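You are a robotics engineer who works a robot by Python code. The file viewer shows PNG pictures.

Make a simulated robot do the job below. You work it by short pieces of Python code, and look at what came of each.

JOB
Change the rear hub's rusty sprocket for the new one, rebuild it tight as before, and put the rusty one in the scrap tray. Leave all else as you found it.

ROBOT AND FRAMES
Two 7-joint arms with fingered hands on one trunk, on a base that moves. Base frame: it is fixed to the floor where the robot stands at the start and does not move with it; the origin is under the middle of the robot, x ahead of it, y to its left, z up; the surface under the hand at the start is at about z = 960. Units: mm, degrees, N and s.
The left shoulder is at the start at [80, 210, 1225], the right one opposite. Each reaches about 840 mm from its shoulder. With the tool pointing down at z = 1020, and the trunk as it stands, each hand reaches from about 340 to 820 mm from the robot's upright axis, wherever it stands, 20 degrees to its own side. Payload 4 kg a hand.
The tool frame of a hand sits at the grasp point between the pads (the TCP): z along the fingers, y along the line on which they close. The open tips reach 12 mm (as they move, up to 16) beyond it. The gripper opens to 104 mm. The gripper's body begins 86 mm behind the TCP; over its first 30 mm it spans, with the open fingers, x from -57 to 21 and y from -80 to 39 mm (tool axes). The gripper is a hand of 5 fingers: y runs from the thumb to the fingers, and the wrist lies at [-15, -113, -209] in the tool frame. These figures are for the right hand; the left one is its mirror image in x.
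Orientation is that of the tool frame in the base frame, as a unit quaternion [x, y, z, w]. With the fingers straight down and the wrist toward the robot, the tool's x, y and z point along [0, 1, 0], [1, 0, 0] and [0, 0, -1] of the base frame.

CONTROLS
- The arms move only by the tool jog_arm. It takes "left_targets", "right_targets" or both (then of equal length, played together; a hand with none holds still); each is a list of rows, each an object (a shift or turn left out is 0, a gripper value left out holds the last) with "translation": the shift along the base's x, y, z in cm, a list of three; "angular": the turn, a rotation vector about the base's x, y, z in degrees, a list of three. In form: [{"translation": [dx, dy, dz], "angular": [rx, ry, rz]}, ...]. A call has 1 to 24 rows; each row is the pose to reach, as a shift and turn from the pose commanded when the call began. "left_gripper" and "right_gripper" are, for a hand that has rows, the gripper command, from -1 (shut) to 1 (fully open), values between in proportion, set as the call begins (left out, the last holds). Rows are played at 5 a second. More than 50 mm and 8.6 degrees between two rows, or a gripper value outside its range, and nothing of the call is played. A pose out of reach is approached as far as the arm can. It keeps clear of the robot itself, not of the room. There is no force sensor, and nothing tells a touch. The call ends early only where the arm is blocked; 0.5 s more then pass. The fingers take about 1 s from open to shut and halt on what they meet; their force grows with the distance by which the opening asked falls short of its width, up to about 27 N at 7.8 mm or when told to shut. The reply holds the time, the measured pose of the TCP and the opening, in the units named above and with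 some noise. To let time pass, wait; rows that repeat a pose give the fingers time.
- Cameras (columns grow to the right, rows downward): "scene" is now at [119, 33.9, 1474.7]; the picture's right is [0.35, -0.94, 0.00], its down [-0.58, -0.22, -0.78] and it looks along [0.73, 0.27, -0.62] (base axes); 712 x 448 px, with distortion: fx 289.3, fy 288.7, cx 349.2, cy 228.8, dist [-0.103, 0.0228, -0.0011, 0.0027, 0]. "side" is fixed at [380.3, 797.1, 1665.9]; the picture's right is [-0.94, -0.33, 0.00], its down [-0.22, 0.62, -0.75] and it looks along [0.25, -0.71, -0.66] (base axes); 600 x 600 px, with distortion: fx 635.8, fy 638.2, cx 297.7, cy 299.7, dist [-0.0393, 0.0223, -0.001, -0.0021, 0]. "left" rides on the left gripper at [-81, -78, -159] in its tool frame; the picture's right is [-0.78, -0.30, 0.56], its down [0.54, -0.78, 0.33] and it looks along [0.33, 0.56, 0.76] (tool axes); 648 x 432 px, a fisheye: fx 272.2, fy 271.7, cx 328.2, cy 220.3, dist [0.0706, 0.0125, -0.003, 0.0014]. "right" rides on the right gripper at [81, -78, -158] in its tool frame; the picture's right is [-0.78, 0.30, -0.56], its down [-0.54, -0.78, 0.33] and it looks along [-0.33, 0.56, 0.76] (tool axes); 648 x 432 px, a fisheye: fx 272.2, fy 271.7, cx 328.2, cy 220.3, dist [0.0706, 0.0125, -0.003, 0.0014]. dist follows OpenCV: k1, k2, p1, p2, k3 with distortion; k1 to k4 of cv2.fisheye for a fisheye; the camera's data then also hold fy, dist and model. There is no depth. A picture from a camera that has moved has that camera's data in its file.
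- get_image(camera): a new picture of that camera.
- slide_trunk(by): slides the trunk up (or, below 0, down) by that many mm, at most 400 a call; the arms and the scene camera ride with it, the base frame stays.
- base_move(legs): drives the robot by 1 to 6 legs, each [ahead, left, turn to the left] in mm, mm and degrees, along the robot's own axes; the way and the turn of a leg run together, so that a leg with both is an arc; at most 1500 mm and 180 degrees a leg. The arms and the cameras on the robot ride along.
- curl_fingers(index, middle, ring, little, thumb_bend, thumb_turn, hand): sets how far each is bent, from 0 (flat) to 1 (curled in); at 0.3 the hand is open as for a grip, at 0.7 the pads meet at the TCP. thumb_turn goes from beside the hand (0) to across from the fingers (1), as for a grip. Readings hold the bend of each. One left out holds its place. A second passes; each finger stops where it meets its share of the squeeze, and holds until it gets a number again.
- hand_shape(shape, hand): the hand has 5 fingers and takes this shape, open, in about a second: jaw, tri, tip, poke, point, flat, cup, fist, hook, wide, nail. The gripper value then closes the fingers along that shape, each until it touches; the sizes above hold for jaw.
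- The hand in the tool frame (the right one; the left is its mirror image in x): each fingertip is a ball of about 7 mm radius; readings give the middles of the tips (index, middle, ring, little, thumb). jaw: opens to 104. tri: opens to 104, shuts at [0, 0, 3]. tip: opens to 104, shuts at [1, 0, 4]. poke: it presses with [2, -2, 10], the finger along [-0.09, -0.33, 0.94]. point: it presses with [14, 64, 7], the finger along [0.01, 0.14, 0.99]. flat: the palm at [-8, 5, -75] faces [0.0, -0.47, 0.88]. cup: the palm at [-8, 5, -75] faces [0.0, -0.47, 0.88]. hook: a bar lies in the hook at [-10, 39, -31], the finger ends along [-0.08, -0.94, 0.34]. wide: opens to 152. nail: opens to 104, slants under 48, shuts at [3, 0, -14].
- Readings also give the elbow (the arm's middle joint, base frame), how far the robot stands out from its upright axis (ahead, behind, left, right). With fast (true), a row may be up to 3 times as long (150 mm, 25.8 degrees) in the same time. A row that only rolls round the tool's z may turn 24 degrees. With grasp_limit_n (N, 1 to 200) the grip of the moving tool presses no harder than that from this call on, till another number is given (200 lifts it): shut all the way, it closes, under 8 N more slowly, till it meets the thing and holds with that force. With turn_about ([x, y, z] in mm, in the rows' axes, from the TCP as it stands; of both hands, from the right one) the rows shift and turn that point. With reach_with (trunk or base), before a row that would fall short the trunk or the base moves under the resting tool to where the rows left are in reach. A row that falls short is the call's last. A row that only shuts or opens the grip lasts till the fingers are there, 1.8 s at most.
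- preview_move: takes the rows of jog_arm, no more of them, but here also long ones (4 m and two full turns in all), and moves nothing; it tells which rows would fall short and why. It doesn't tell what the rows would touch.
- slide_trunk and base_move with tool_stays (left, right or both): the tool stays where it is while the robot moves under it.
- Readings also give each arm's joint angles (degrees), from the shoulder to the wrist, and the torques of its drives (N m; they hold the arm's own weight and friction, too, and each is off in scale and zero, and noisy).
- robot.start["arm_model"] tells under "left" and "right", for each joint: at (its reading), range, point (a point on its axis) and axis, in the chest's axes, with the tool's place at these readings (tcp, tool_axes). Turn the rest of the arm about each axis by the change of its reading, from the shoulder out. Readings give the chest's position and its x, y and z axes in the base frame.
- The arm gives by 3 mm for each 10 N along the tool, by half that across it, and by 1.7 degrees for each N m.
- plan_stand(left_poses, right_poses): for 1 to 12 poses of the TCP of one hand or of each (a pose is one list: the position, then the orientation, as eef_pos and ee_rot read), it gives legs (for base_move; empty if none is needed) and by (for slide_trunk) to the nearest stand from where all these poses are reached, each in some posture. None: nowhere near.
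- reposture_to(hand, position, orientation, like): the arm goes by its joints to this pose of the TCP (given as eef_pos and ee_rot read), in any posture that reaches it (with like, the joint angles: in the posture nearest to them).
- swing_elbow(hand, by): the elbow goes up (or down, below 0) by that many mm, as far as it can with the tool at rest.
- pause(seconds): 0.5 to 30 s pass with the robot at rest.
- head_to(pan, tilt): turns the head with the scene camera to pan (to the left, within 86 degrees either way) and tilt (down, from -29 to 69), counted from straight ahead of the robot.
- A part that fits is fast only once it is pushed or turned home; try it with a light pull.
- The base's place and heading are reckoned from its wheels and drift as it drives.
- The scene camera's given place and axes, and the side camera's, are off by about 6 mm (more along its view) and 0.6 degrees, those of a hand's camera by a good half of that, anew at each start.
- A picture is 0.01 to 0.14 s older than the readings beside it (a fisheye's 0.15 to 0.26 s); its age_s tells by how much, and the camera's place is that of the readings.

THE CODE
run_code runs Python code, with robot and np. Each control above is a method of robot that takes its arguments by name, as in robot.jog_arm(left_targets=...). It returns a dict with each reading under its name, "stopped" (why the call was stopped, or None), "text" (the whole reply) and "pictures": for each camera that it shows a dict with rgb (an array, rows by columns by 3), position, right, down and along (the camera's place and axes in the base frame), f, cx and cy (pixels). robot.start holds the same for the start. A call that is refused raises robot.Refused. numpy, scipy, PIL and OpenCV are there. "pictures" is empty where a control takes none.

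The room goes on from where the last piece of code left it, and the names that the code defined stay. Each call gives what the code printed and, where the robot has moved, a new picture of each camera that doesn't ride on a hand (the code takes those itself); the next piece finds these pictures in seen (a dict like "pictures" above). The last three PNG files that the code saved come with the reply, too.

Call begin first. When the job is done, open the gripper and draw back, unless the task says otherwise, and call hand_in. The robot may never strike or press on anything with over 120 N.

Request:
begin()

```text
The code runs in /workdir/runs/start0.
t: 0.0
left_eef_pos: [414.7, 424.0, 1218.8]
left_ee_rot: [0.707, 0.707, -0.001, 0.0]
left_width: 103.5
left_shape: jaw
left_bend: [0.3, 0.3, 0.3, 0.3, 0.3, 0.97]
left_fingertips: [[-6.2, 57.7, 3.2], [11.1, 59.0, 3.8], [28.1, 59.6, -0.2], [43.3, 57.4, -18.8], [-0.3, -58.7, 2.7]]
left_joint angles: [71.0, 81.5, -28.1, 95.2, 72.3, -115.4, 7.3]
left_joint torques: [0.16, 18.38, 4.45, 1.34, -0.07, 1.09, -0.01]
left_elbow: [165.8, 493.7, 1164.9]
right_eef_pos: [592.5, -14.6, 1199.0]
right_ee_rot: [0.707, 0.707, -0.001, -0.001]
right_width: 103.6
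right_shape: jaw
right_bend: [0.3, 0.3, 0.3, 0.3, 0.3, 0.97]
right_fingertips: [[5.0, 57.8, 2.8], [-10.7, 59.2, 3.3], [-28.7, 59.0, 0.5], [-42.9, 56.4, -18.6], [0.2, -58.2, 1.5]]
right_joint angles: [-4.3, 84.5, -33.4, 69.3, 23.2, -111.0, 35.8]
right_joint torques: [-0.1, 14.55, 1.46, 2.94, -0.18, 0.55, 0.05]
right_elbow: [378.6, -200.1, 1178.3]
trunk travel left (down, up): [-600.0, 240.0]
robot x, y, heading: [-0.6, 0.5, 0.2]
stands out: [668.0, 270.0, 555.0, 278.0]
chest position: [4.3, 1.5, 1225.1]
chest axes: [[1.0, 0.0, -0.0027], [0.0, 1.0, -0.0014], [0.0027, 0.0014, 1.0]]
head pan, tilt: [20.6, 38.3]
at 0 s; pictures: scene, side
```

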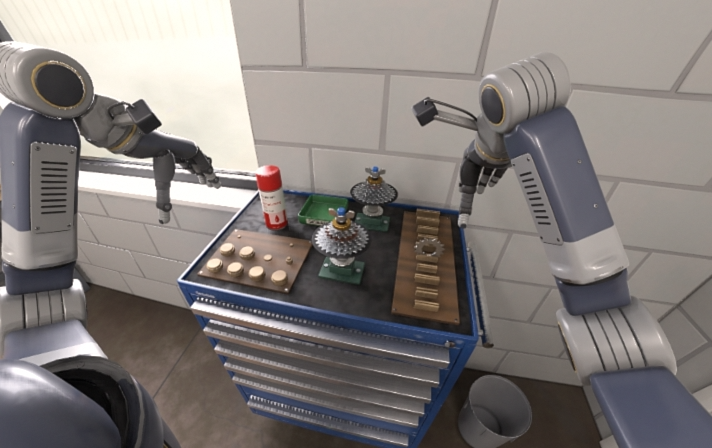

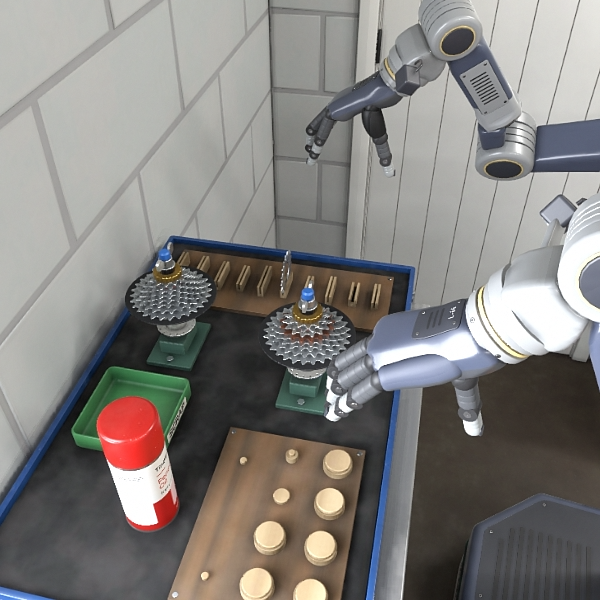

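```python
from PIL import Image
import cv2, json
print(robot.start.keys())
print(robot.start['arm_model'])
def save(p,name,scale=2,crop=None):
    im=Image.fromarray(p['rgb'])
    if crop: im=im.crop(crop)
    im=im.resize((int(im.width*scale),int(im.height*scale)),Image.LANCZOS)
    im.save(name)
P=robot.start['pictures']
for k in P: print(k,{a:b for a,b in P[k].items() if a!='rgb'})
save(P['scene'],'a.png',4,(170,140,500,350))
save(P['side'],'b.png',3,(60,220,420,600))
r=robot.get_image(camera='right')
print(r.keys())
save(r['pictures']['right'],'c.png',2)
```

```text
dict_keys(['stopped', 'text', 't', 'left_eef_pos', 'left_ee_rot', 'left_width', 'left_shape', 'left_bend', 'left_fingertips', 'left_joint angles', 'left_joint torques', 'left_elbow', 'right_eef_pos', 'right_ee_rot', 'right_width', 'right_shape', 'right_bend', 'right_fingertips', 'right_joint angles', 'right_joint torques', 'right_elbow', 'trunk travel left (down, up)', 'robot x, y, heading', 'stands out', 'chest position', 'chest axes', 'head pan, tilt', 'pictures', 'arm_model'])
{'left': {'at': [71.03, 81.52, -28.05, 95.21, 72.34, -115.4, 7.26], 'range': [[-107.0, 107.0], [-66.0, 124.0], [-147.0, 147.0], [2.0, 147.0], [-164.0, 164.0], [-115.0, 115.0], [-172.0, 172.0]], 'point': [[76.5, 208.2, 70.6], [76.6, 208.3, 0.6], [105.6, 292.5, -12.5], [163.5, 489.6, -60.5], [199.8, 459.9, 25.7], [292.3, 436.2, 206.0], [334.7, 436.3, 150.2]], 'axis': [[-0.0027, -0.0014, 1.0], [0.9457, -0.3251, 0.0021], [-0.322, -0.9355, 0.1453], [0.8133, -0.3519, -0.4634], [-0.4535, 0.1158, -0.8837], [-0.1007, -0.9918, -0.0783], [-0.6055, -0.0013, 0.7958]], 'slides': [False, False, False, False, False, False, False], 'tcp': [406.7, 421.6, -2.8], 'tool_axes': [[0.0002, 1.0, 0.0018], [1.0, -0.0002, 0.0046], [0.0046, 0.0018, -1.0]]},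 'right': {'at': [-4.34, 84.46, -33.43, 69.3, 23.22, -111.02, 35.82], 'range': [[-107.0, 107.0], [-66.0, 124.0], [-147.0, 147.0], [2.0, 147.0], [-164.0, 164.0], [-115.0, 115.0], [-172.0, 172.0]], 'point': [[76.5, -211.8, 70.0], [76.6, -211.7, 0.0], [166.0, -204.9, -8.4], [373.7, -200.2, -44.7], [392.4, -145.3, 34.4], [470.9, -34.1, 186.3], [513.3, -34.0, 130.6]], 'axis': [[0.0027, 0.0014, -1.0], [0.0757, -0.9971, -0.0012], [0.9927, 0.0755, -0.0937], [0.1147, -0.8289, 0.5474], [0.3849, 0.5451, 0.7448], [0.4664, -0.8112, 0.3527], [0.6053, 0.002, -0.796]], 'slides': [False, False, False, False, False, False, False], 'tcp': [585.3, -18.6, -22.4], 'tool_axes': [[-0.0007, 1.0, 0.002], [1.0, 0.0007, 0.0044], [0.0044, 0.002, -1.0]]}}
scene {'position': array([ 119. ,   33.9, 1474.7]), 'right': array([ 3.511e-01, -9.363e-01,  4.000e-04]), 'down': array([-0.5824, -0.2187, -0.7829]), 'along': array([ 0.7332,  0.2747, -0.6221]), 'f': 289.3, 'cx': 349.2, 'cy': 228.8, 'fy': 288.7, 'dist': array([-0.103 ,  0.0228, -0.0011,  0.0027,  0.    ]), 'model': 'radial', 'age_s': 0.027}
right {'position': array([ 513.9,   67.3, 1358. ]), 'right': array([ 0.2977, -0.7749,  0.5575]), 'down': array([-0.7769, -0.536 , -0.3302]), 'along': array([ 0.5548, -0.3349, -0.7617]), 'f': 272.2, 'cx': 328.2, 'cy': 220.3, 'fy': 271.7, 'dist': array([ 0.0706,  0.0125, -0.003 ,  0.0014]), 'model': 'fisheye', 'age_s': 0.24}
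left {'position': array([ 335. ,  344.3, 1376.7]), 'right': array([-0.2961, -0.7757, -0.5573]), 'down': array([-0.7772,  0.5349, -0.3315]), 'along': array([ 0.5552,  0.3349, -0.7612]), 'f': 272.2, 'cx': 328.2, 'cy': 220.3, 'fy': 271.7, 'dist': array([ 0.0706,  0.0125, -0.003 ,  0.0014]), 'model': 'fisheye', 'age_s': 0.191}
side {'position': array([ 380.3,  797.1, 1665.9]), 'right': array([-0.9424, -0.3345,  0.    ]), 'down': array([-0.2199,  0.6194, -0.7536]), 'along': array([ 0.2521, -0.7102, -0.6573]), 'f': 635.8, 'cx': 297.7, 'cy': 299.7, 'fy': 638.2, 'dist': array([-0.0393,  0.0223, -0.001 , -0.0021,  0.    ]), 'model': 'radial', 'age_s': 0.117}
dict_keys(['stopped', 'text', 'taken', 'pictures'])
at 0 s; pictures: a.png, b.png, c.png
```

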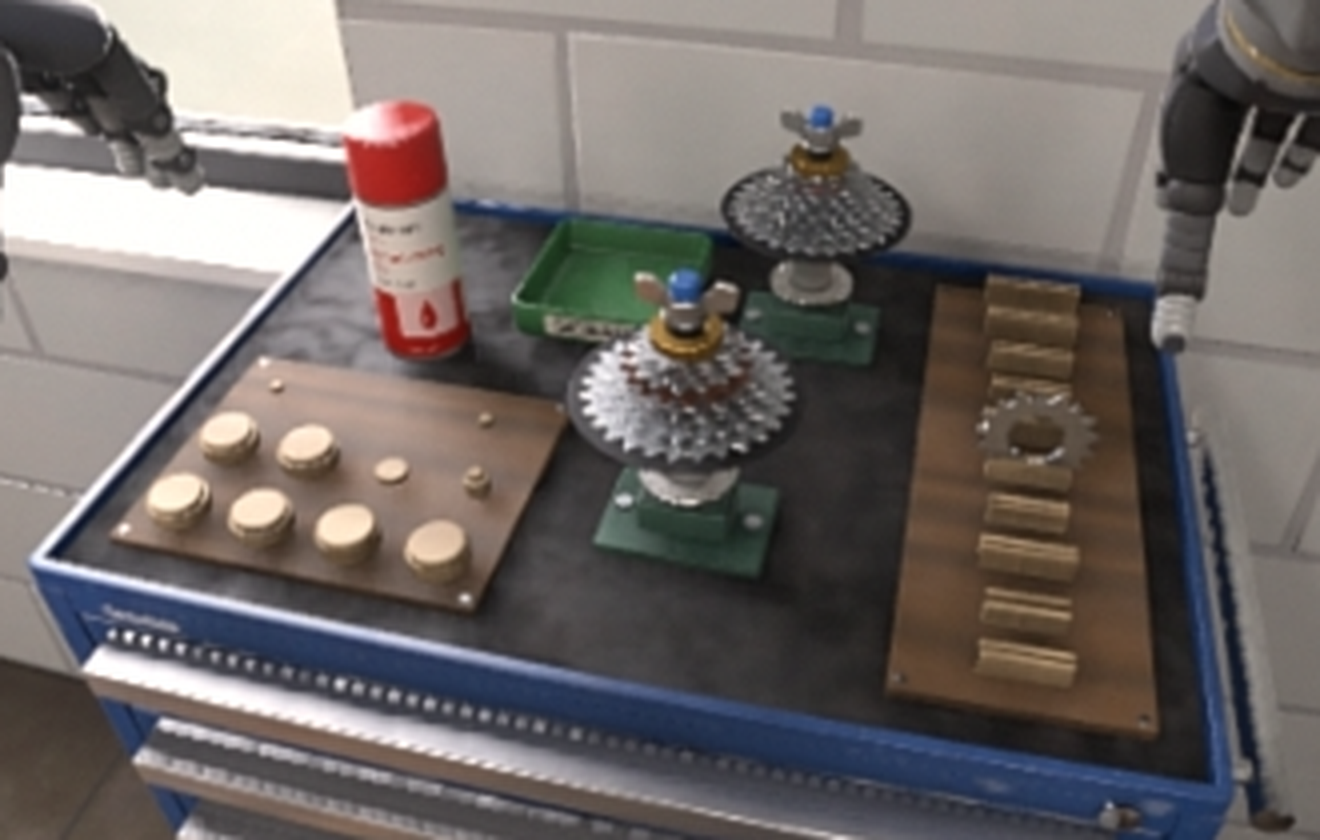

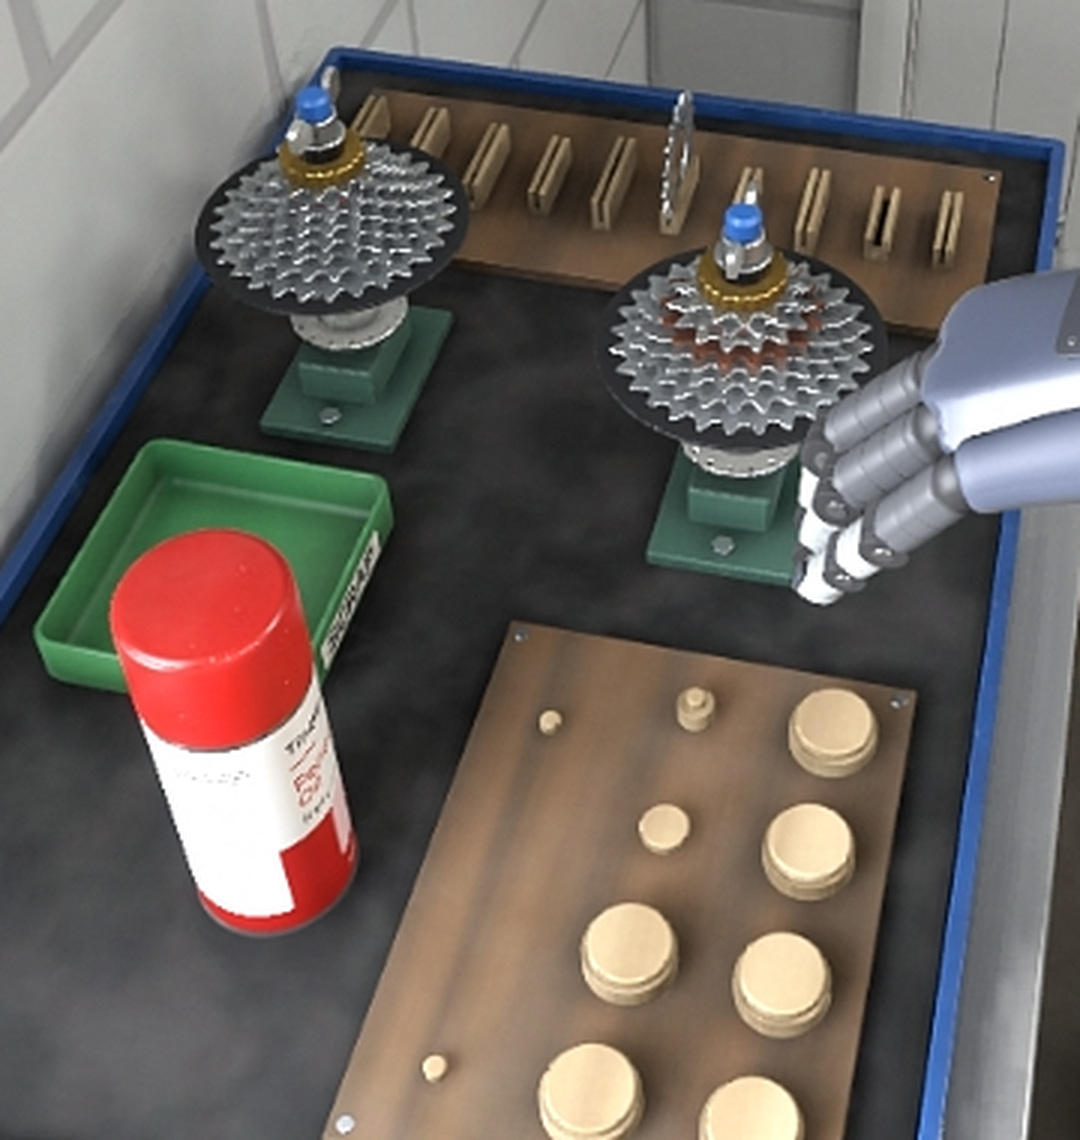

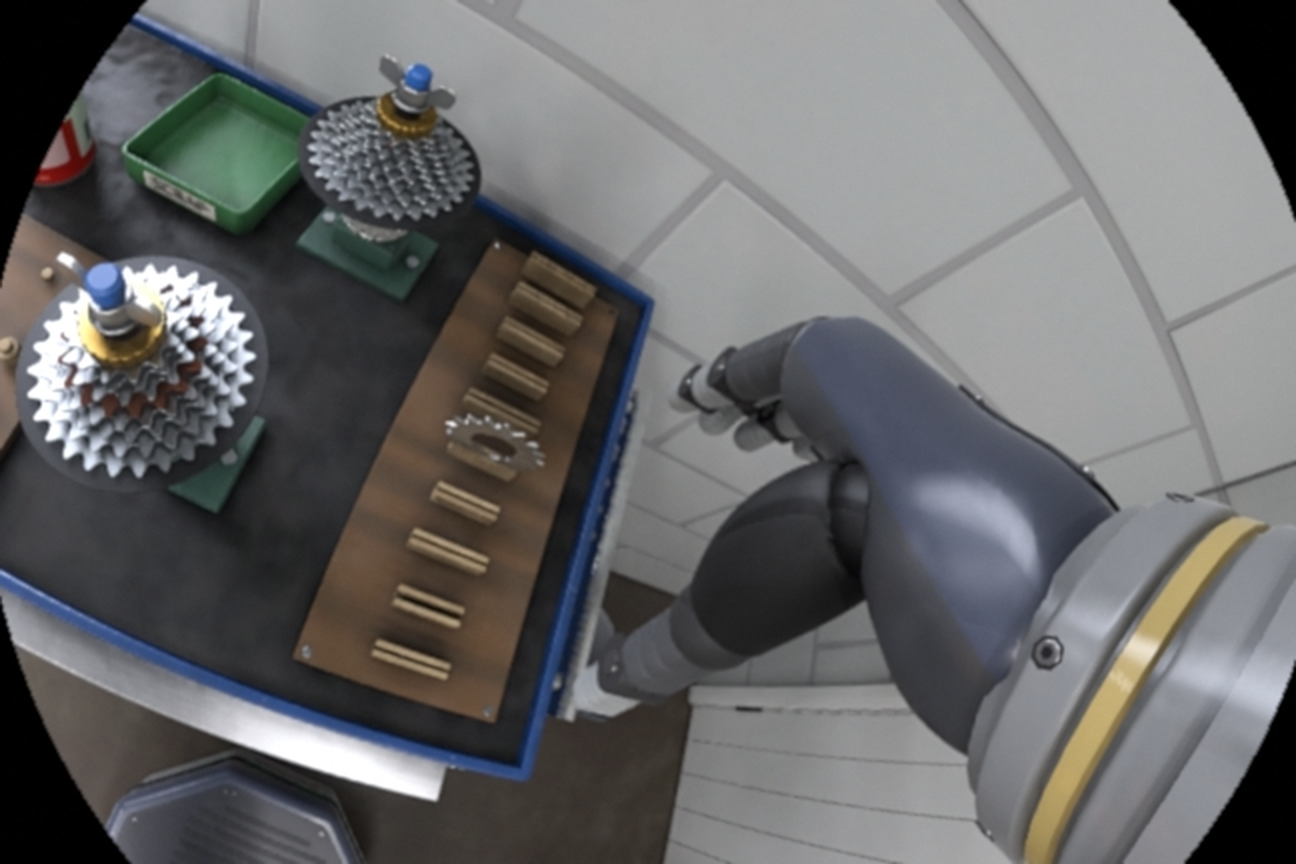

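```python
from scipy.spatial.transform import Rotation as Rot
from scipy.optimize import least_squares
np.set_printoptions(precision=2,suppress=True,linewidth=150)
def camR(p): return np.array([p['right'],p['down'],p['along']],float)
def Kof(p): return np.array([[p['f'],0,p['cx']],[0,p['fy'],p['cy']],[0,0,1.]])
def proj(p,X):
    X=np.atleast_2d(np.array(X,float)); Y=(X-p['position'])@camR(p).T
    if p['model']=='fisheye':
        r=np.hypot(Y[:,0],Y[:,1])+1e-12; th=np.arctan2(r,Y[:,2]); k=p['dist']
        td=th*(1+k[0]*th**2+k[1]*th**4+k[2]*th**6+k[3]*th**8)
        return np.c_[p['cx']+p['f']*td*Y[:,0]/r,p['cy']+p['fy']*td*Y[:,1]/r]
    uv,_=cv2.projectPoints(Y.reshape(-1,1,3),np.zeros(3),np.zeros(3),Kof(p),np.array(p['dist'],float))
    return uv.reshape(-1,2)
def ray(p,uv):
    uv=np.atleast_2d(np.array(uv,float))
    if p['model']=='fisheye':
        x=(uv[:,0]-p['cx'])/p['f']; y=(uv[:,1]-p['cy'])/p['fy']; td=np.hypot(x,y)+1e-12; th=td.copy(); k=p['dist']
        for i in range(20):
            f=th*(1+k[0]*th**2+k[1]*th**4+k[2]*th**6+k[3]*th**8)-td
            df=1+3*k[0]*th**2+5*k[1]*th**4+7*k[2]*th**6+9*k[3]*th**8
            th-=f/df
        d=np.c_[np.sin(th)*x/td,np.sin(th)*y/td,np.cos(th)]
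    else:
        n=cv2.undistortPointsIter(uv.reshape(-1,1,2),Kof(p),np.array(p['dist'],float),None,None,(3,100,1e-9)).reshape(-1,2)
        d=np.c_[n,np.ones(len(n))]; d/=np.linalg.norm(d,axis=1)[:,None]
    return d@camR(p)
def onz(p,uv,z):
    d=ray(p,uv); t=(z-p['position'][2])/d[:,2]; return (p['position']+d*t[:,None]).squeeze()
def tri(obs):
    A=np.zeros((3,3));b=np.zeros(3)
    for p,uv in obs:
        d=ray(p,uv)[0]; M=np.eye(3)-np.outer(d,d); A+=M; b+=M@p['position']
    X=np.linalg.solve(A,b)
    res=[np.linalg.norm(np.cross(X-p['position'],ray(p,uv)[0])) for p,uv in obs]
    return X,np.round(res,1)
R0=r['pictures']['right']; S0=P['scene']; D0=P['side']
def sc(u,v): return (170+(u+.5)/4-.5,140+(v+.5)/4-.5)
def sd(u,v): return (60+(u+.5)/3-.5,220+(v+.5)/3-.5)
def rr(u,v): return ((u+.5)/2-.5,(v+.5)/2-.5)
print('cap near',tri([(S0,sc(685,279)),(D0,sd(742,213)),(R0,rr(103,277))]))
print('cap far',tri([(S0,sc(821,112)),(D0,sd(313,96)),(R0,rr(419,72))]))
print('rack screw',tri([(S0,sc(1144,718)),(D0,sd(990,177)),(R0,rr(488,712))]))
print('board screw',tri([(S0,sc(466,599)),(D0,sd(898,702))]))
print('board screw2',tri([(S0,sc(560,410)),(D0,sd(520,635))]))
print('board screw3',tri([(S0,sc(264,363)),(D0,sd(345,1124))]))
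for n,a,b in [('big1',(437,542),(833,722)),('big2',(347,524),(809,840)),('big3',(260,508),(782,970)),('big5',(307,443),(629,944)),('big6',(228,430),(590,1090)),('mid',(391,468),(664,825)),('step',(476,472),(696,696)),('small',(486,418),(549,719)),('small2',(277,384),(434,1066))]:
    print(n,tri([(S0,sc(*a)),(D0,sd(*b))]))
print('new',tri([(S0,sc(1037,433)),(D0,sd(678,160)),(R0,rr(494,444))]))
l=robot.get_image(camera='left'); L0=l['pictures']['left']; save(L0,'c.png',2)
```

```text
cap near (array([ 575.77,  218.3 , 1142.85]), array([8.1, 4.7, 7. ]))
cap far (array([ 783.83,  205.94, 1144.17]), array([10.3,  3.4,  7.6]))
rack screw (array([517.66, -55.88, 969.1 ]), array([6. , 4.2, 6. ]))
board screw (array([464.41, 310.56, 971.63]), array([5.3, 5.3]))
board screw2 (array([631.88, 334.17, 971.06]), array([7.4, 7.4]))
board screw3 (array([602.31, 555.44, 970.82]), array([7.8, 7.8]))
big1 (array([485.63, 339.52, 985.82]), array([5.5, 5.5]))
big2 (array([478.22, 396.15, 986.21]), array([5.5, 5.5]))
big3 (array([470.42, 452.57, 986.46]), array([6.3, 6.3]))
big5 (array([529.27, 461.65, 985.52]), array([6.1, 6.1]))
big6 (array([521.6 , 518.73, 984.69]), array([6.4, 6.4]))
mid (array([536.55, 404.7 , 977.3 ]), array([6.4, 6.4]))
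step (array([544.25, 347.14, 986.31]), array([5.7, 5.7]))
small (array([601.12, 373.11, 976.15]), array([6.6, 6.6]))
small2 (array([580.64, 526.56, 975.9 ]), array([7., 7.]))
new (array([ 677.54,   31.18, 1006.69]), array([6.6, 4.1, 8.2]))
at 0 s; pictures: c.png
```

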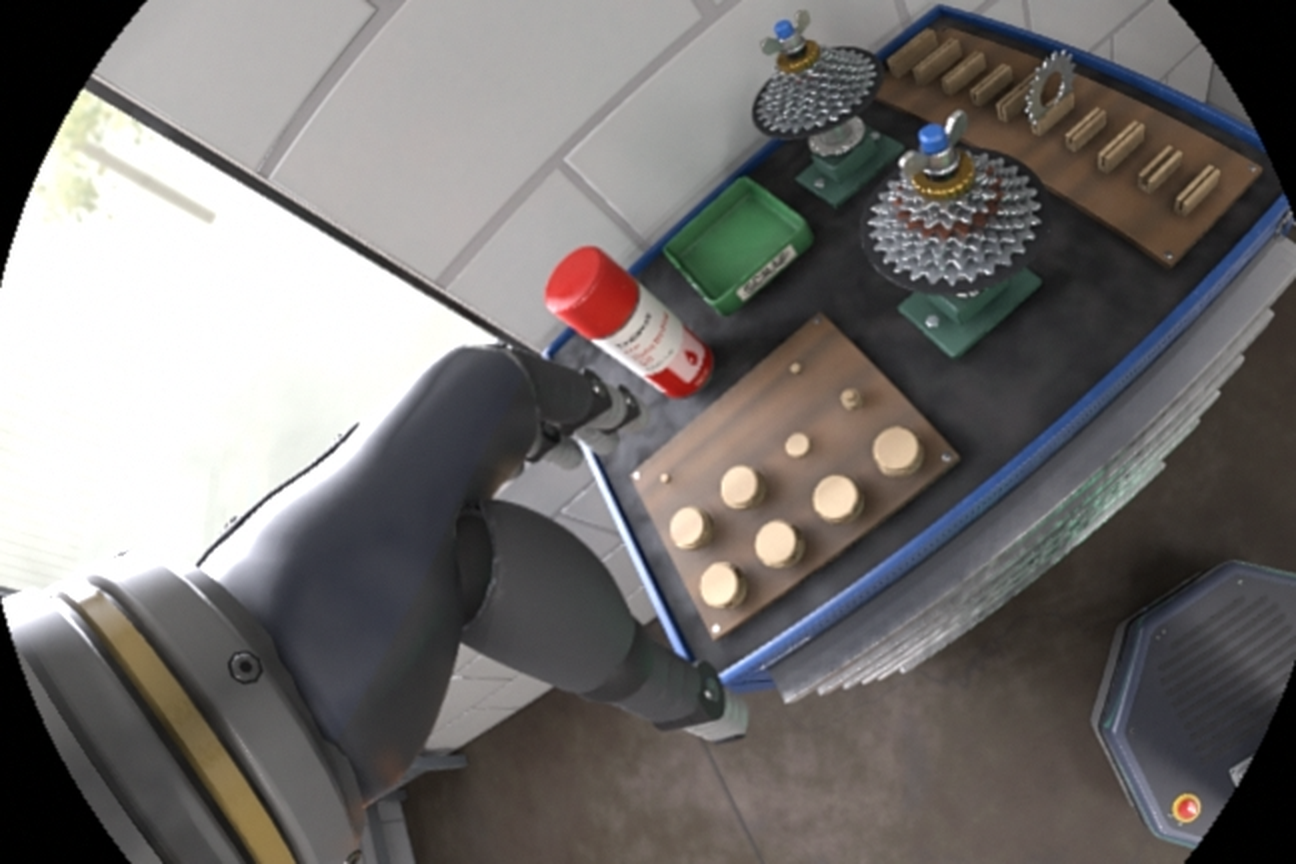

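```python
import pickle, os
ST={'r':robot.start}
def upd(r):
    if 'right_eef_pos' in r: ST['r']=r
    return r
def pose(h,r=None):
    r=r or ST['r']; return np.array(r[h+'_eef_pos'],float),Rot.from_quat(r[h+'_ee_rot'])
CMD={h:pose(h) for h in('left','right')}
DOWN=Rot.from_matrix(np.array([[0,1,0],[1,0,0],[0,0,-1.]]).T)
def RZ(a): return Rot.from_euler('z',a,degrees=True)
def RY(a): return Rot.from_euler('y',a,degrees=True)
def RX(a): return Rot.from_euler('x',a,degrees=True)
def rows_to(h,way,step=30,astep=7,start=None):
    p0,q0=start or CMD[h]; out=[]; pp,qq=p0,q0
    for p,q in way:
        p=np.array(p,float); q=q if q is not None else qq
        rv=(q*qq.inv()).as_rotvec()
        n=max(1,int(np.ceil(np.linalg.norm(p-pp)/step-1e-6)),int(np.ceil(np.degrees(np.linalg.norm(rv))/astep-1e-6)))
        for i in range(1,n+1): out.append((pp+(p-pp)*i/n,Rot.from_rotvec(rv*i/n)*qq))
        pp,qq=p,q
    return out
def fmt(ps,base):
    return [{'translation':((p-base[0])/10).tolist(),'angular':np.degrees((q*base[1].inv()).as_rotvec()).tolist()} for p,q in ps]
def status(h,r=None):
    r=r or ST['r']; p,q=pose(h,r)
    print(h,'t',r['t'],'pos',p,'err',p-CMD[h][0],'aerr',np.degrees((q*CMD[h][1].inv()).as_rotvec()),'w',r[h+'_width'],'J',r[h+'_joint angles'],'stopped',r['stopped'])
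def play(h,ps,grip=None,quiet=False,**kw):
    first=True
    for i in range(0,len(ps),24):
        ch=ps[i:i+24]; a={h+'_targets':fmt(ch,CMD[h])}
        if grip is not None and first: a[h+'_gripper']=grip
        first=False
        r=upd(robot.jog_arm(**a,**kw))
        if r['stopped']:
            print('STOPPED',r['text'][:700]); CMD[h]=pose(h); return r
        CMD[h]=ch[-1]
    if not quiet: status(h)
    return r
def go(h,p,q=None,step=30,astep=7,**kw): return play(h,rows_to(h,[(p,q)],step,astep),**kw)
def path(h,way,step=30,astep=7,**kw): return play(h,rows_to(h,way,step,astep),**kw)
def prev(h,way):
    r=robot.preview_move(**{h+'_targets':fmt([(np.array(p,float),q) for p,q in way],CMD[h])}); print(r['text']); return r
SH=[]
def shot(cam,name=None,scale=2,crop=None):
    p=robot.get_image(camera=cam)['pictures'][cam]
    p=dict(p); p['cam']=cam
    if cam in('left','right'): p['tool']=pose(cam); p['cmd']=CMD[cam]
    p['id']=len(SH); SH.append(p)
    if name: save(p,name,scale,crop)
    print('shot',p['id'],cam,p['position'])
    return p
CAMT={'right':np.array([81,-78,-158.]),'left':np.array([-81,-78,-159.])}
def campose(h,c,q): return np.array(c,float)-q.apply(CAMT[h])
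for c,q in [((450,215,1230),DOWN),((440,215,1200),RY(-15)*DOWN),((440,215,1160),RY(-30)*DOWN)]:
    p=campose('right',c,q); print(p); prev('right',[(p,q)])
print(robot.start['text'])
```

```text
[ 528.  134. 1072.]
every row is in reach
right fingertips at the last pose, as now bent (base frame): [[584.0, 138.0, 1070.0], [585.0, 121.0, 1069.0], [585.0, 104.0, 1073.0], [583.0, 89.0, 1092.0], [467.0, 132.0, 1071.0]]
[ 556.24  134.   1067.57]
every row is in reach
right fingertips at the last pose, as now bent (base frame): [[611.0, 138.0, 1081.0], [612.0, 121.0, 1080.0], [611.0, 104.0, 1084.0], [604.0, 89.0, 1102.0], [498.0, 132.0, 1051.0]]
[ 586.55  134.   1062.17]
every row is in reach
right fingertips at the last pose, as now bent (base frame): [[636.0, 138.0, 1090.0], [638.0, 121.0, 1089.0], [636.0, 104.0, 1093.0], [624.0, 89.0, 1108.0], [534.0, 132.0, 1032.0]]
t: 0.0
left_eef_pos: [414.7, 424.0, 1218.8]
left_ee_rot: [0.707, 0.707, -0.001, 0.0]
left_width: 103.5
left_shape: jaw
left_bend: [0.3, 0.3, 0.3, 0.3, 0.3, 0.97]
left_fingertips: [[-6.2, 57.7, 3.2], [11.1, 59.0, 3.8], [28.1, 59.6, -0.2], [43.3, 57.4, -18.8], [-0.3, -58.7, 2.7]]
left_joint angles: [71.0, 81.5, -28.1, 95.2, 72.3, -115.4, 7.3]
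left_joint torques: [0.16, 18.38, 4.45, 1.34, -0.07, 1.09, -0.01]
left_elbow: [165.8, 493.7, 1164.9]
right_eef_pos: [592.5, -14.6, 1199.0]
right_ee_rot: [0.707, 0.707, -0.001, -0.001]
right_width: 103.6
right_shape: jaw
right_bend: [0.3, 0.3, 0.3, 0.3, 0.3, 0.97]
right_fingertips: [[5.0, 57.8, 2.8], [-10.7, 59.2, 3.3], [-28.7, 59.0, 0.5], [-42.9, 56.4, -18.6], [0.2, -58.2, 1.5]]
right_joint angles: [-4.3, 84.5, -33.4, 69.3, 23.2, -111.0, 35.8]
right_joint torques: [-0.1, 14.55, 1.46, 2.94, -0.18, 0.55, 0.05]
right_elbow: [378.6, -200.1, 1178.3]
trunk travel left (down, up): [-600.0, 240.0]
robot x, y, heading: [-0.6, 0.5, 0.2]
stands out: [668.0, 270.0, 555.0, 278.0]
chest position: [4.3, 1.5, 1225.1]
chest axes: [[1.0, 0.0, -0.0027], [0.0, 1.0, -0.0014], [0.0027, 0.0014, 1.0]]
head pan, tilt: [20.6, 38.3]
at 0 s; pictures: scene, side
```

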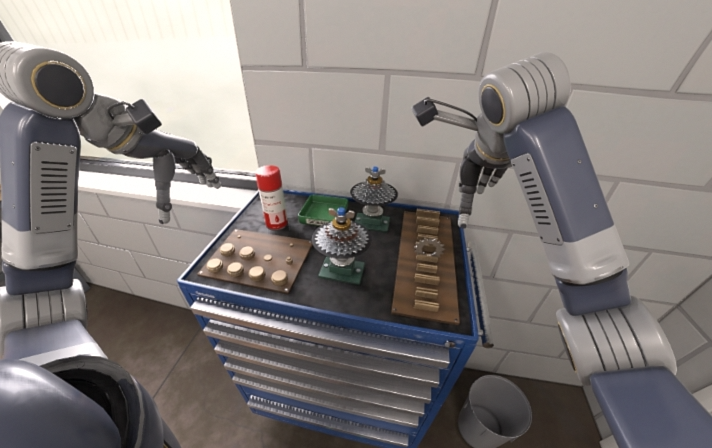

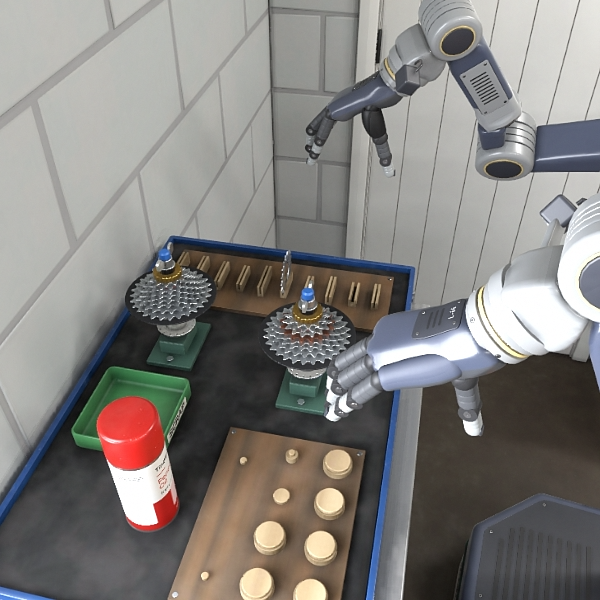

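```python
go('right',[560,110,1190],DOWN)
shot('right','a.png')
go('right',[540,105,1085],DOWN)
shot('right','b.png')
```

```text
right t 2.2 pos [ 556.3  107.3 1192.8] err [-3.7 -2.7  2.8] aerr [-0.24 -0.24  0.08] w 103.6 J [-21.2, 87.2, -37.3, 59.8, 17.9, -109.8, 46.4] stopped None
shot 0 right [ 476.3  189.2 1348.2]
right t 3.4 pos [ 536.7  103.8 1086.7] err [-3.3 -1.2  1.7] aerr [-0.08 -0.24  0.08] w 103.6 J [-17.4, 70.8, -41.8, 73.4, 14.4, -106.5, 52.6] stopped None
shot 1 right [ 458.8  186.3 1245.2]
at 3 s; pictures: scene, side, a.png, b.png
```

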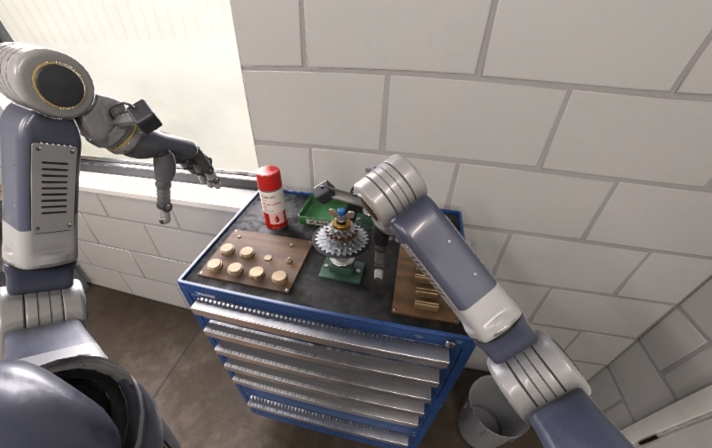

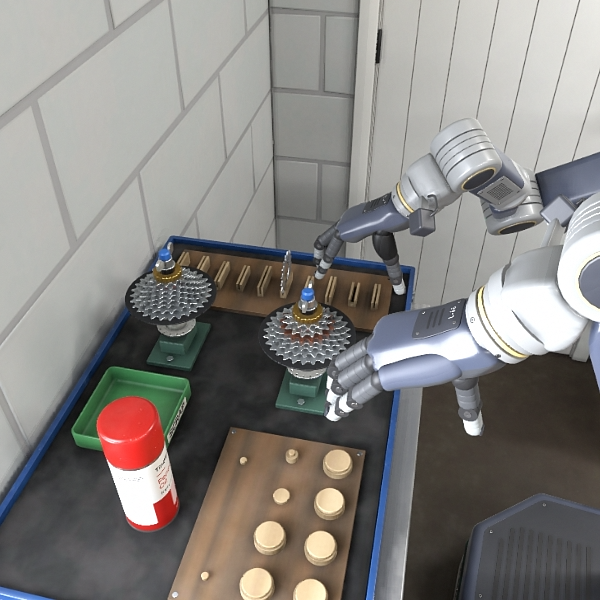

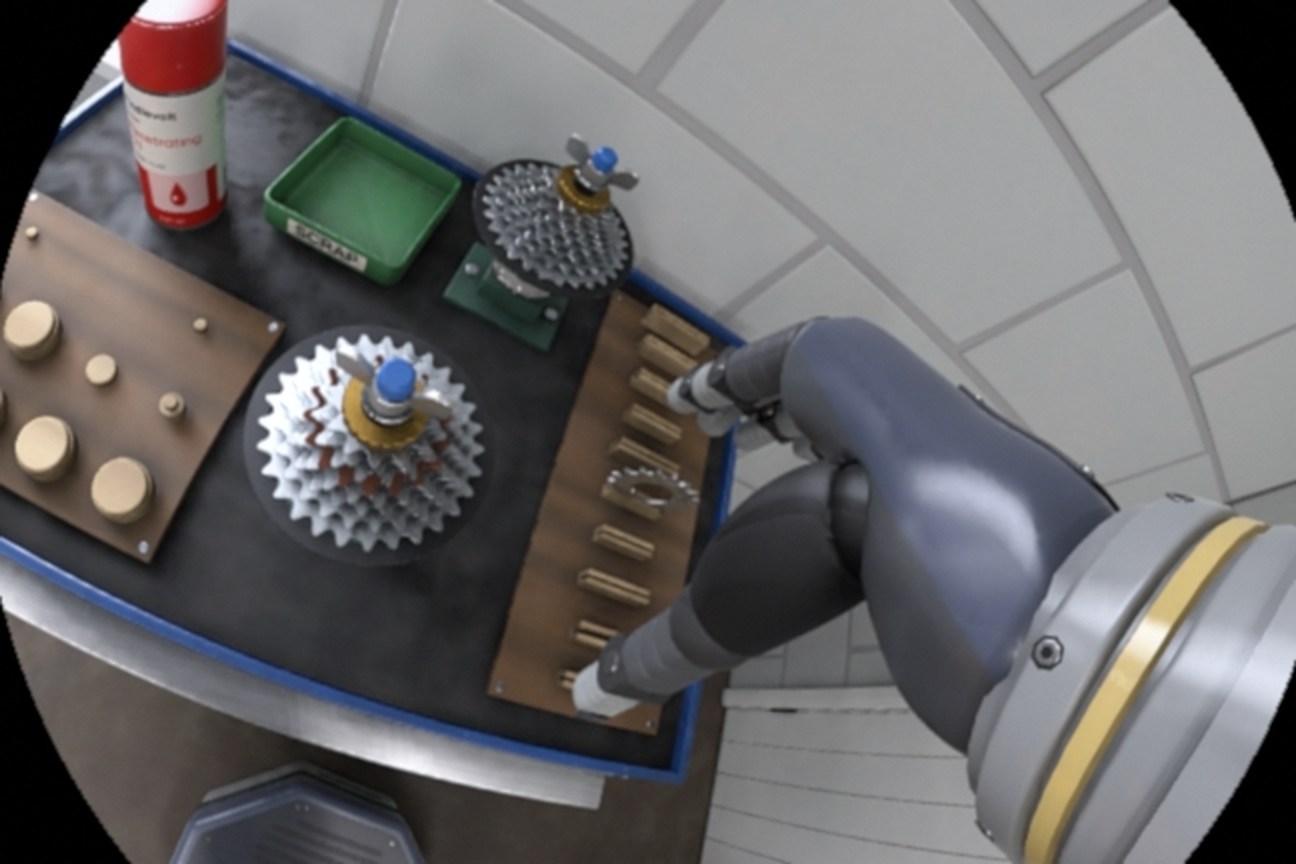

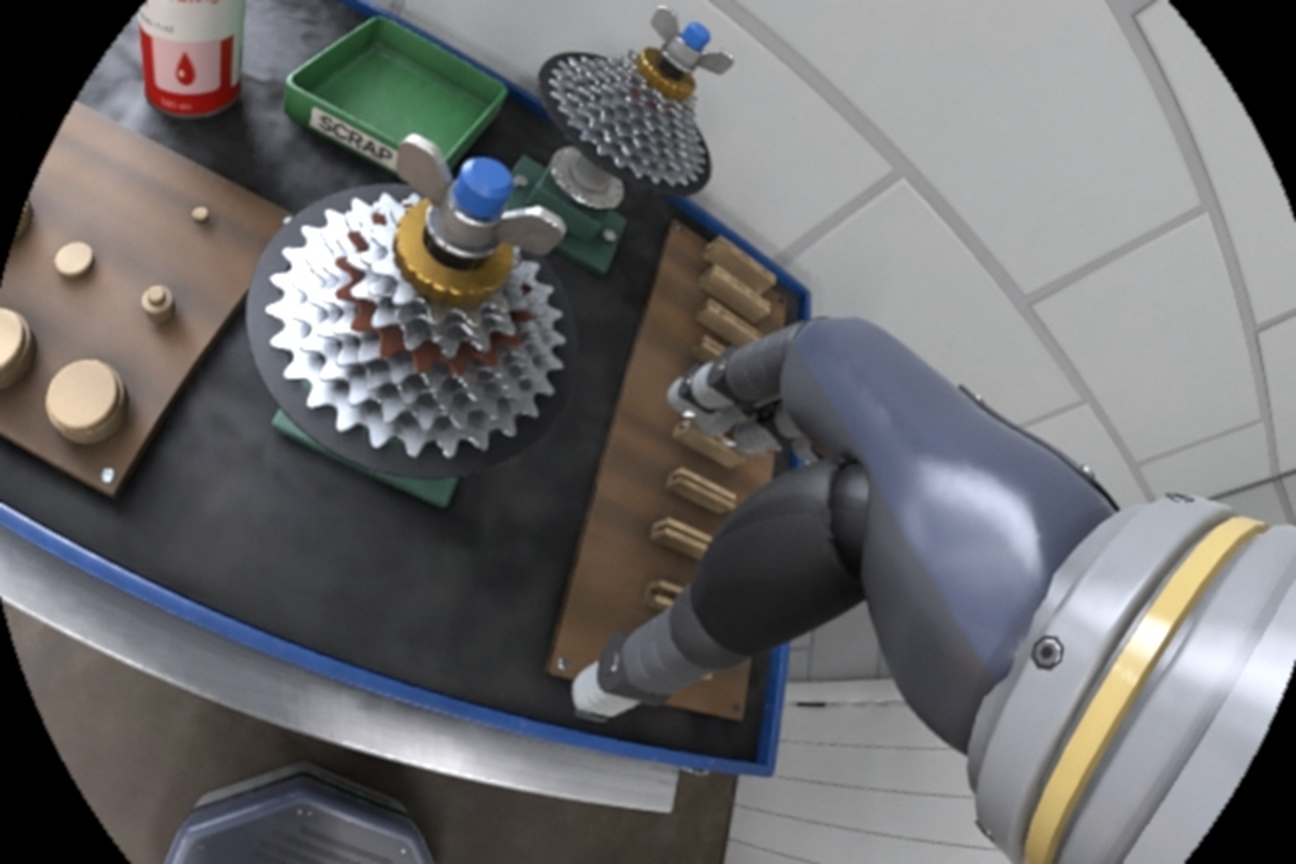

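```python
A=[];B=[]
for i in range(6):
    r=upd(robot.pause(seconds=0.5)); A.append(r['right_eef_pos']+r['right_ee_rot']+r['right_joint torques']); 
    p=robot.get_image(camera='right')['pictures']['right']; B.append(np.r_[p['position'],p['along']*100])
print(np.array(A)); print(np.array(B)); print(r['right_ee_rot'], r['text'])
print(robot.get_image(camera='right')['text'])
```

```text
[[ 536.6   104.3  1087.1     0.71    0.71    0.      0.     -0.63   14.71    1.54    3.43   -0.38    0.33    0.02]
 [ 536.6   104.3  1087.2     0.71    0.71    0.      0.     -0.47   13.71    1.77    3.69   -0.46    0.38    0.08]
 [ 536.6   104.3  1087.2     0.71    0.71    0.      0.     -0.52   13.9     1.7     3.77   -0.42    0.44    0.08]
 [ 536.6   104.3  1087.2     0.71    0.71    0.      0.     -0.46   13.17    1.74    3.52   -0.39    0.4     0.07]
 [ 536.6   104.3  1087.2     0.71    0.71    0.      0.     -0.27   13.82    1.92    3.23   -0.45    0.4     0.01]
 [ 536.6   104.3  1087.2     0.71    0.71    0.      0.     -0.32   13.65    1.7     3.37   -0.44    0.44    0.08]]
[[ 457.9   186.2  1246.     55.83  -33.59  -75.86]
 [ 457.9   186.3  1246.1    55.84  -33.59  -75.85]
 [ 457.9   186.2  1246.1    55.85  -33.59  -75.85]
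 [ 457.9   186.2  1246.1    55.84  -33.59  -75.85]
 [ 457.9   186.2  1246.1    55.84  -33.59  -75.85]
 [ 457.9   186.2  1246.1    55.84  -33.59  -75.85]]
[0.707, 0.708, 0.0, 0.002] t: 6.5
left_eef_pos: [411.9, 423.3, 1218.5]
left_ee_rot: [0.707, 0.707, -0.001, 0.0]
left_width: 103.5
left_shape: jaw
left_bend: [0.3, 0.3, 0.3, 0.3, 0.3, 0.97]
left_fingertips: [[-6.2, 57.7, 3.2], [11.1, 59.0, 3.8], [28.1, 59.6, -0.2], [43.3, 57.4, -18.8], [-0.3, -58.7, 2.7]]
left_joint angles: [71.0, 81.5, -28.1, 95.3, 72.4, -115.4, 7.4]
left_joint torques: [0.25, 18.07, 4.47, 1.22, -0.1, 1.1, 0.01]
left_elbow: [165.0, 494.4, 1163.7]
right_eef_pos: [536.6, 104.3, 1087.2]
right_ee_rot: [0.707, 0.708, 0.0, 0.002]
right_width: 103.6
right_shape: jaw
right_bend: [0.3, 0.3, 0.3, 0.3, 0.3, 0.97]
right_fingertips: [[5.0, 57.8, 2.8], [-10.7, 59.2, 3.3], [-28.7, 59.0, 0.5], [-42.9, 56.4, -18.6], [0.2, -58.2, 1.5]]
right_joint angles: [-17.4, 70.9, -41.8, 73.3, 14.5, -106.6, 52.5]
right_joint torques: [-0.32, 13.65, 1.7, 3.37, -0.44, 0.44, 0.08]
right_elbow: [349.1, -135.9, 1115.1]
trunk travel left (down, up): [-600.0, 240.0]
robot x, y, heading: [-0.6, 0.5, 0.2]
stands out: [613.0, 270.0, 556.0, 289.0]
chest position: [3.0, 2.6, 1226.1]
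chest axes: [[1.0, 0.0, -0.0026], [0.0, 1.0, -0.0018], [0.0026, 0.0018, 1.0]]
head pan, tilt: [20.6, 38.3]
taken
at 6 s; pictures: scene, side
```

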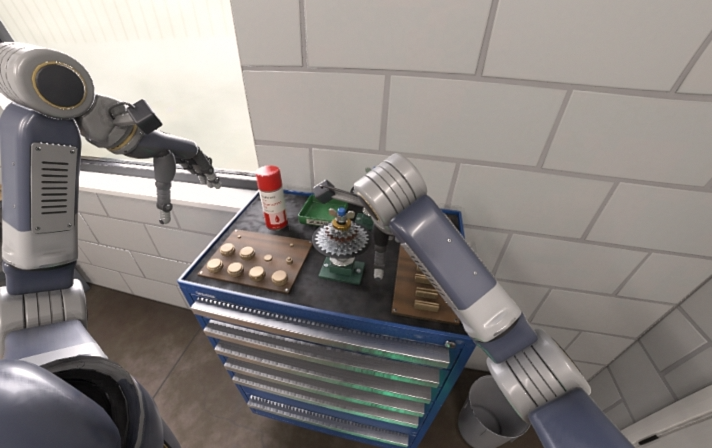

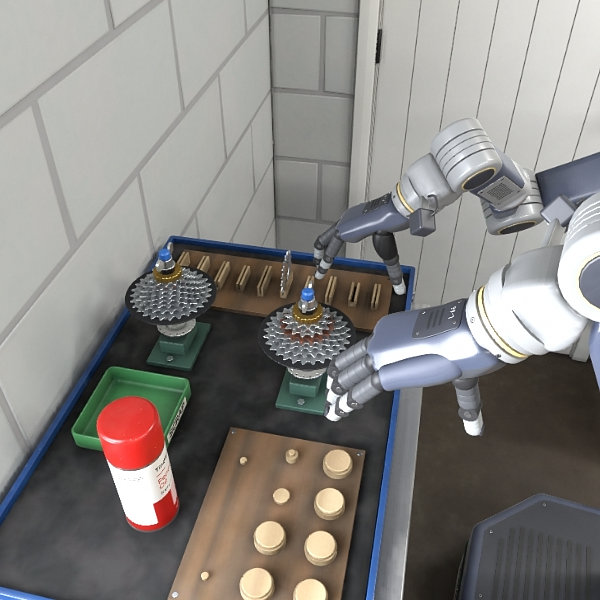

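```python
CMD={h:pose(h) for h in('left','right')}
def rect(p,target,size=80,px=900,up=(0,0,1)):
    # pinhole view centred on target, size mm wide at the target
    target=np.array(target,float); d=target-p['position']; D=np.linalg.norm(d); d/=D
    rt=np.cross(d,up); rt/=np.linalg.norm(rt); dn=np.cross(d,rt)
    f=px*D/size
    g=(np.arange(px)-(px-1)/2)/f; U,V=np.meshgrid(g,g)
    X=p['position']+(d+U[...,None]*rt+V[...,None]*dn).reshape(-1,3)*100
    uv=proj(p,X).reshape(px,px,2).astype(np.float32)
    im=cv2.remap(p['rgb'],uv[...,0],uv[...,1],cv2.INTER_CUBIC)
    return dict(rgb=im,position=p['position'],right=rt,down=dn,along=d,f=f,fy=f,cx=(px-1)/2,cy=(px-1)/2,dist=np.zeros(5),model='radial')
def avgshot(cam,n=3):
    p=shot(cam); a=p['rgb'].astype(float)
    for i in range(n-1): a+=robot.get_image(camera=cam)['pictures'][cam]['rgb']
    p['rgb']=(a/n).round().astype(np.uint8); return p
def put(v,name): Image.fromarray(v['rgb'] if isinstance(v,dict) else v).save(name)
q=RY(-45)*DOWN
p=campose('right',(455,185,1125),q); print(p)
prev('right',[(p,q)])
```

```text
[ 621.88  104.   1068.43]
every row is in reach
right fingertips at the last pose, as now bent (base frame): [[666.0, 109.0, 1106.0], [668.0, 92.0, 1106.0], [665.0, 75.0, 1109.0], [650.0, 60.0, 1121.0], [583.0, 103.0, 1024.0]]
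at 6 s; pictures: scene, side
```

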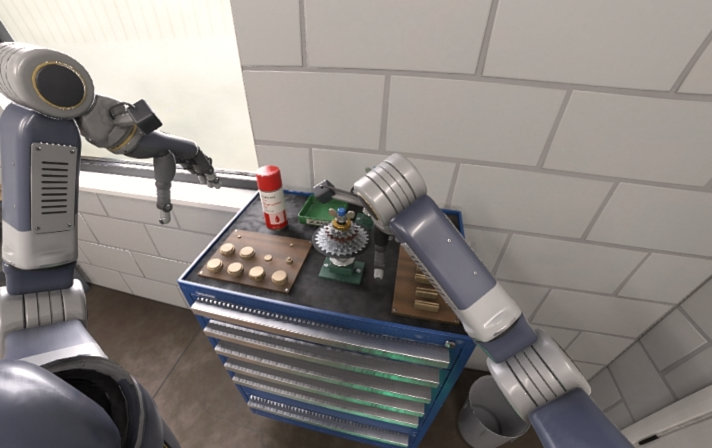

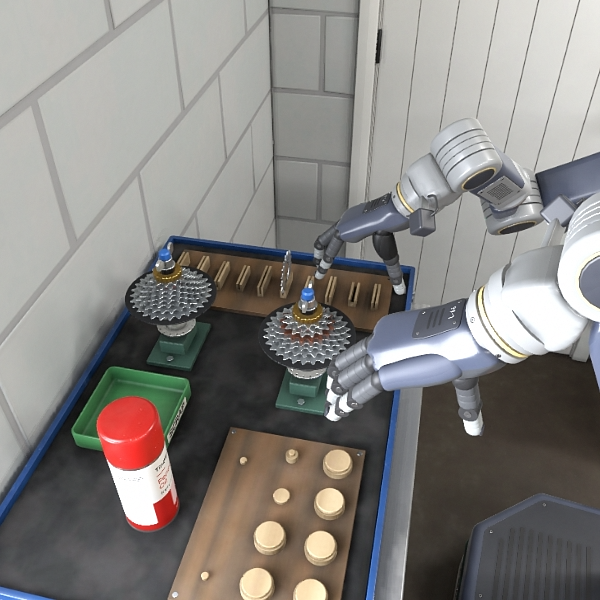

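```python
go('right',[600,104,1100],RY(-30)*DOWN)
robot.pause(seconds=0.5)
p2=avgshot('right')
go('right',p,q)
upd(robot.pause(seconds=0.5)); status('right')
p3=avgshot('right'); save(p3,'a.png')
put(rect(p2,[576,218,1105],130),'b.png')
put(rect(p3,[576,218,1105],130),'c.png')
```

```text
right t 7.9 pos [ 602.4  105.3 1098.1] err [ 2.4  1.3 -1.9] aerr [ 0.23 -0.08  0.06] w 103.8 J [-11.1, 64.7, -55.8, 80.1, -7.4, -87.2, 61.5] stopped None
shot 2 right [ 453.5  185.5 1197.5]
right t 9.9 pos [ 621.4  103.9 1067.1] err [-0.48 -0.1  -1.33] aerr [0.07 0.21 0.03] w 103.8 J [-7.3, 57.5, -66.3, 78.6, -25.9, -76.8, 74.7] stopped None
right t 10.4 pos [ 621.2  104.  1067.1] err [-0.68  0.   -1.33] aerr [0.07 0.21 0.03] w 103.8 J [-7.3, 57.5, -66.3, 78.6, -25.9, -76.9, 74.7] stopped None
shot 3 right [ 455.   185.2 1125. ]
at 10 s; pictures: scene, side, a.png, b.png, c.png
```

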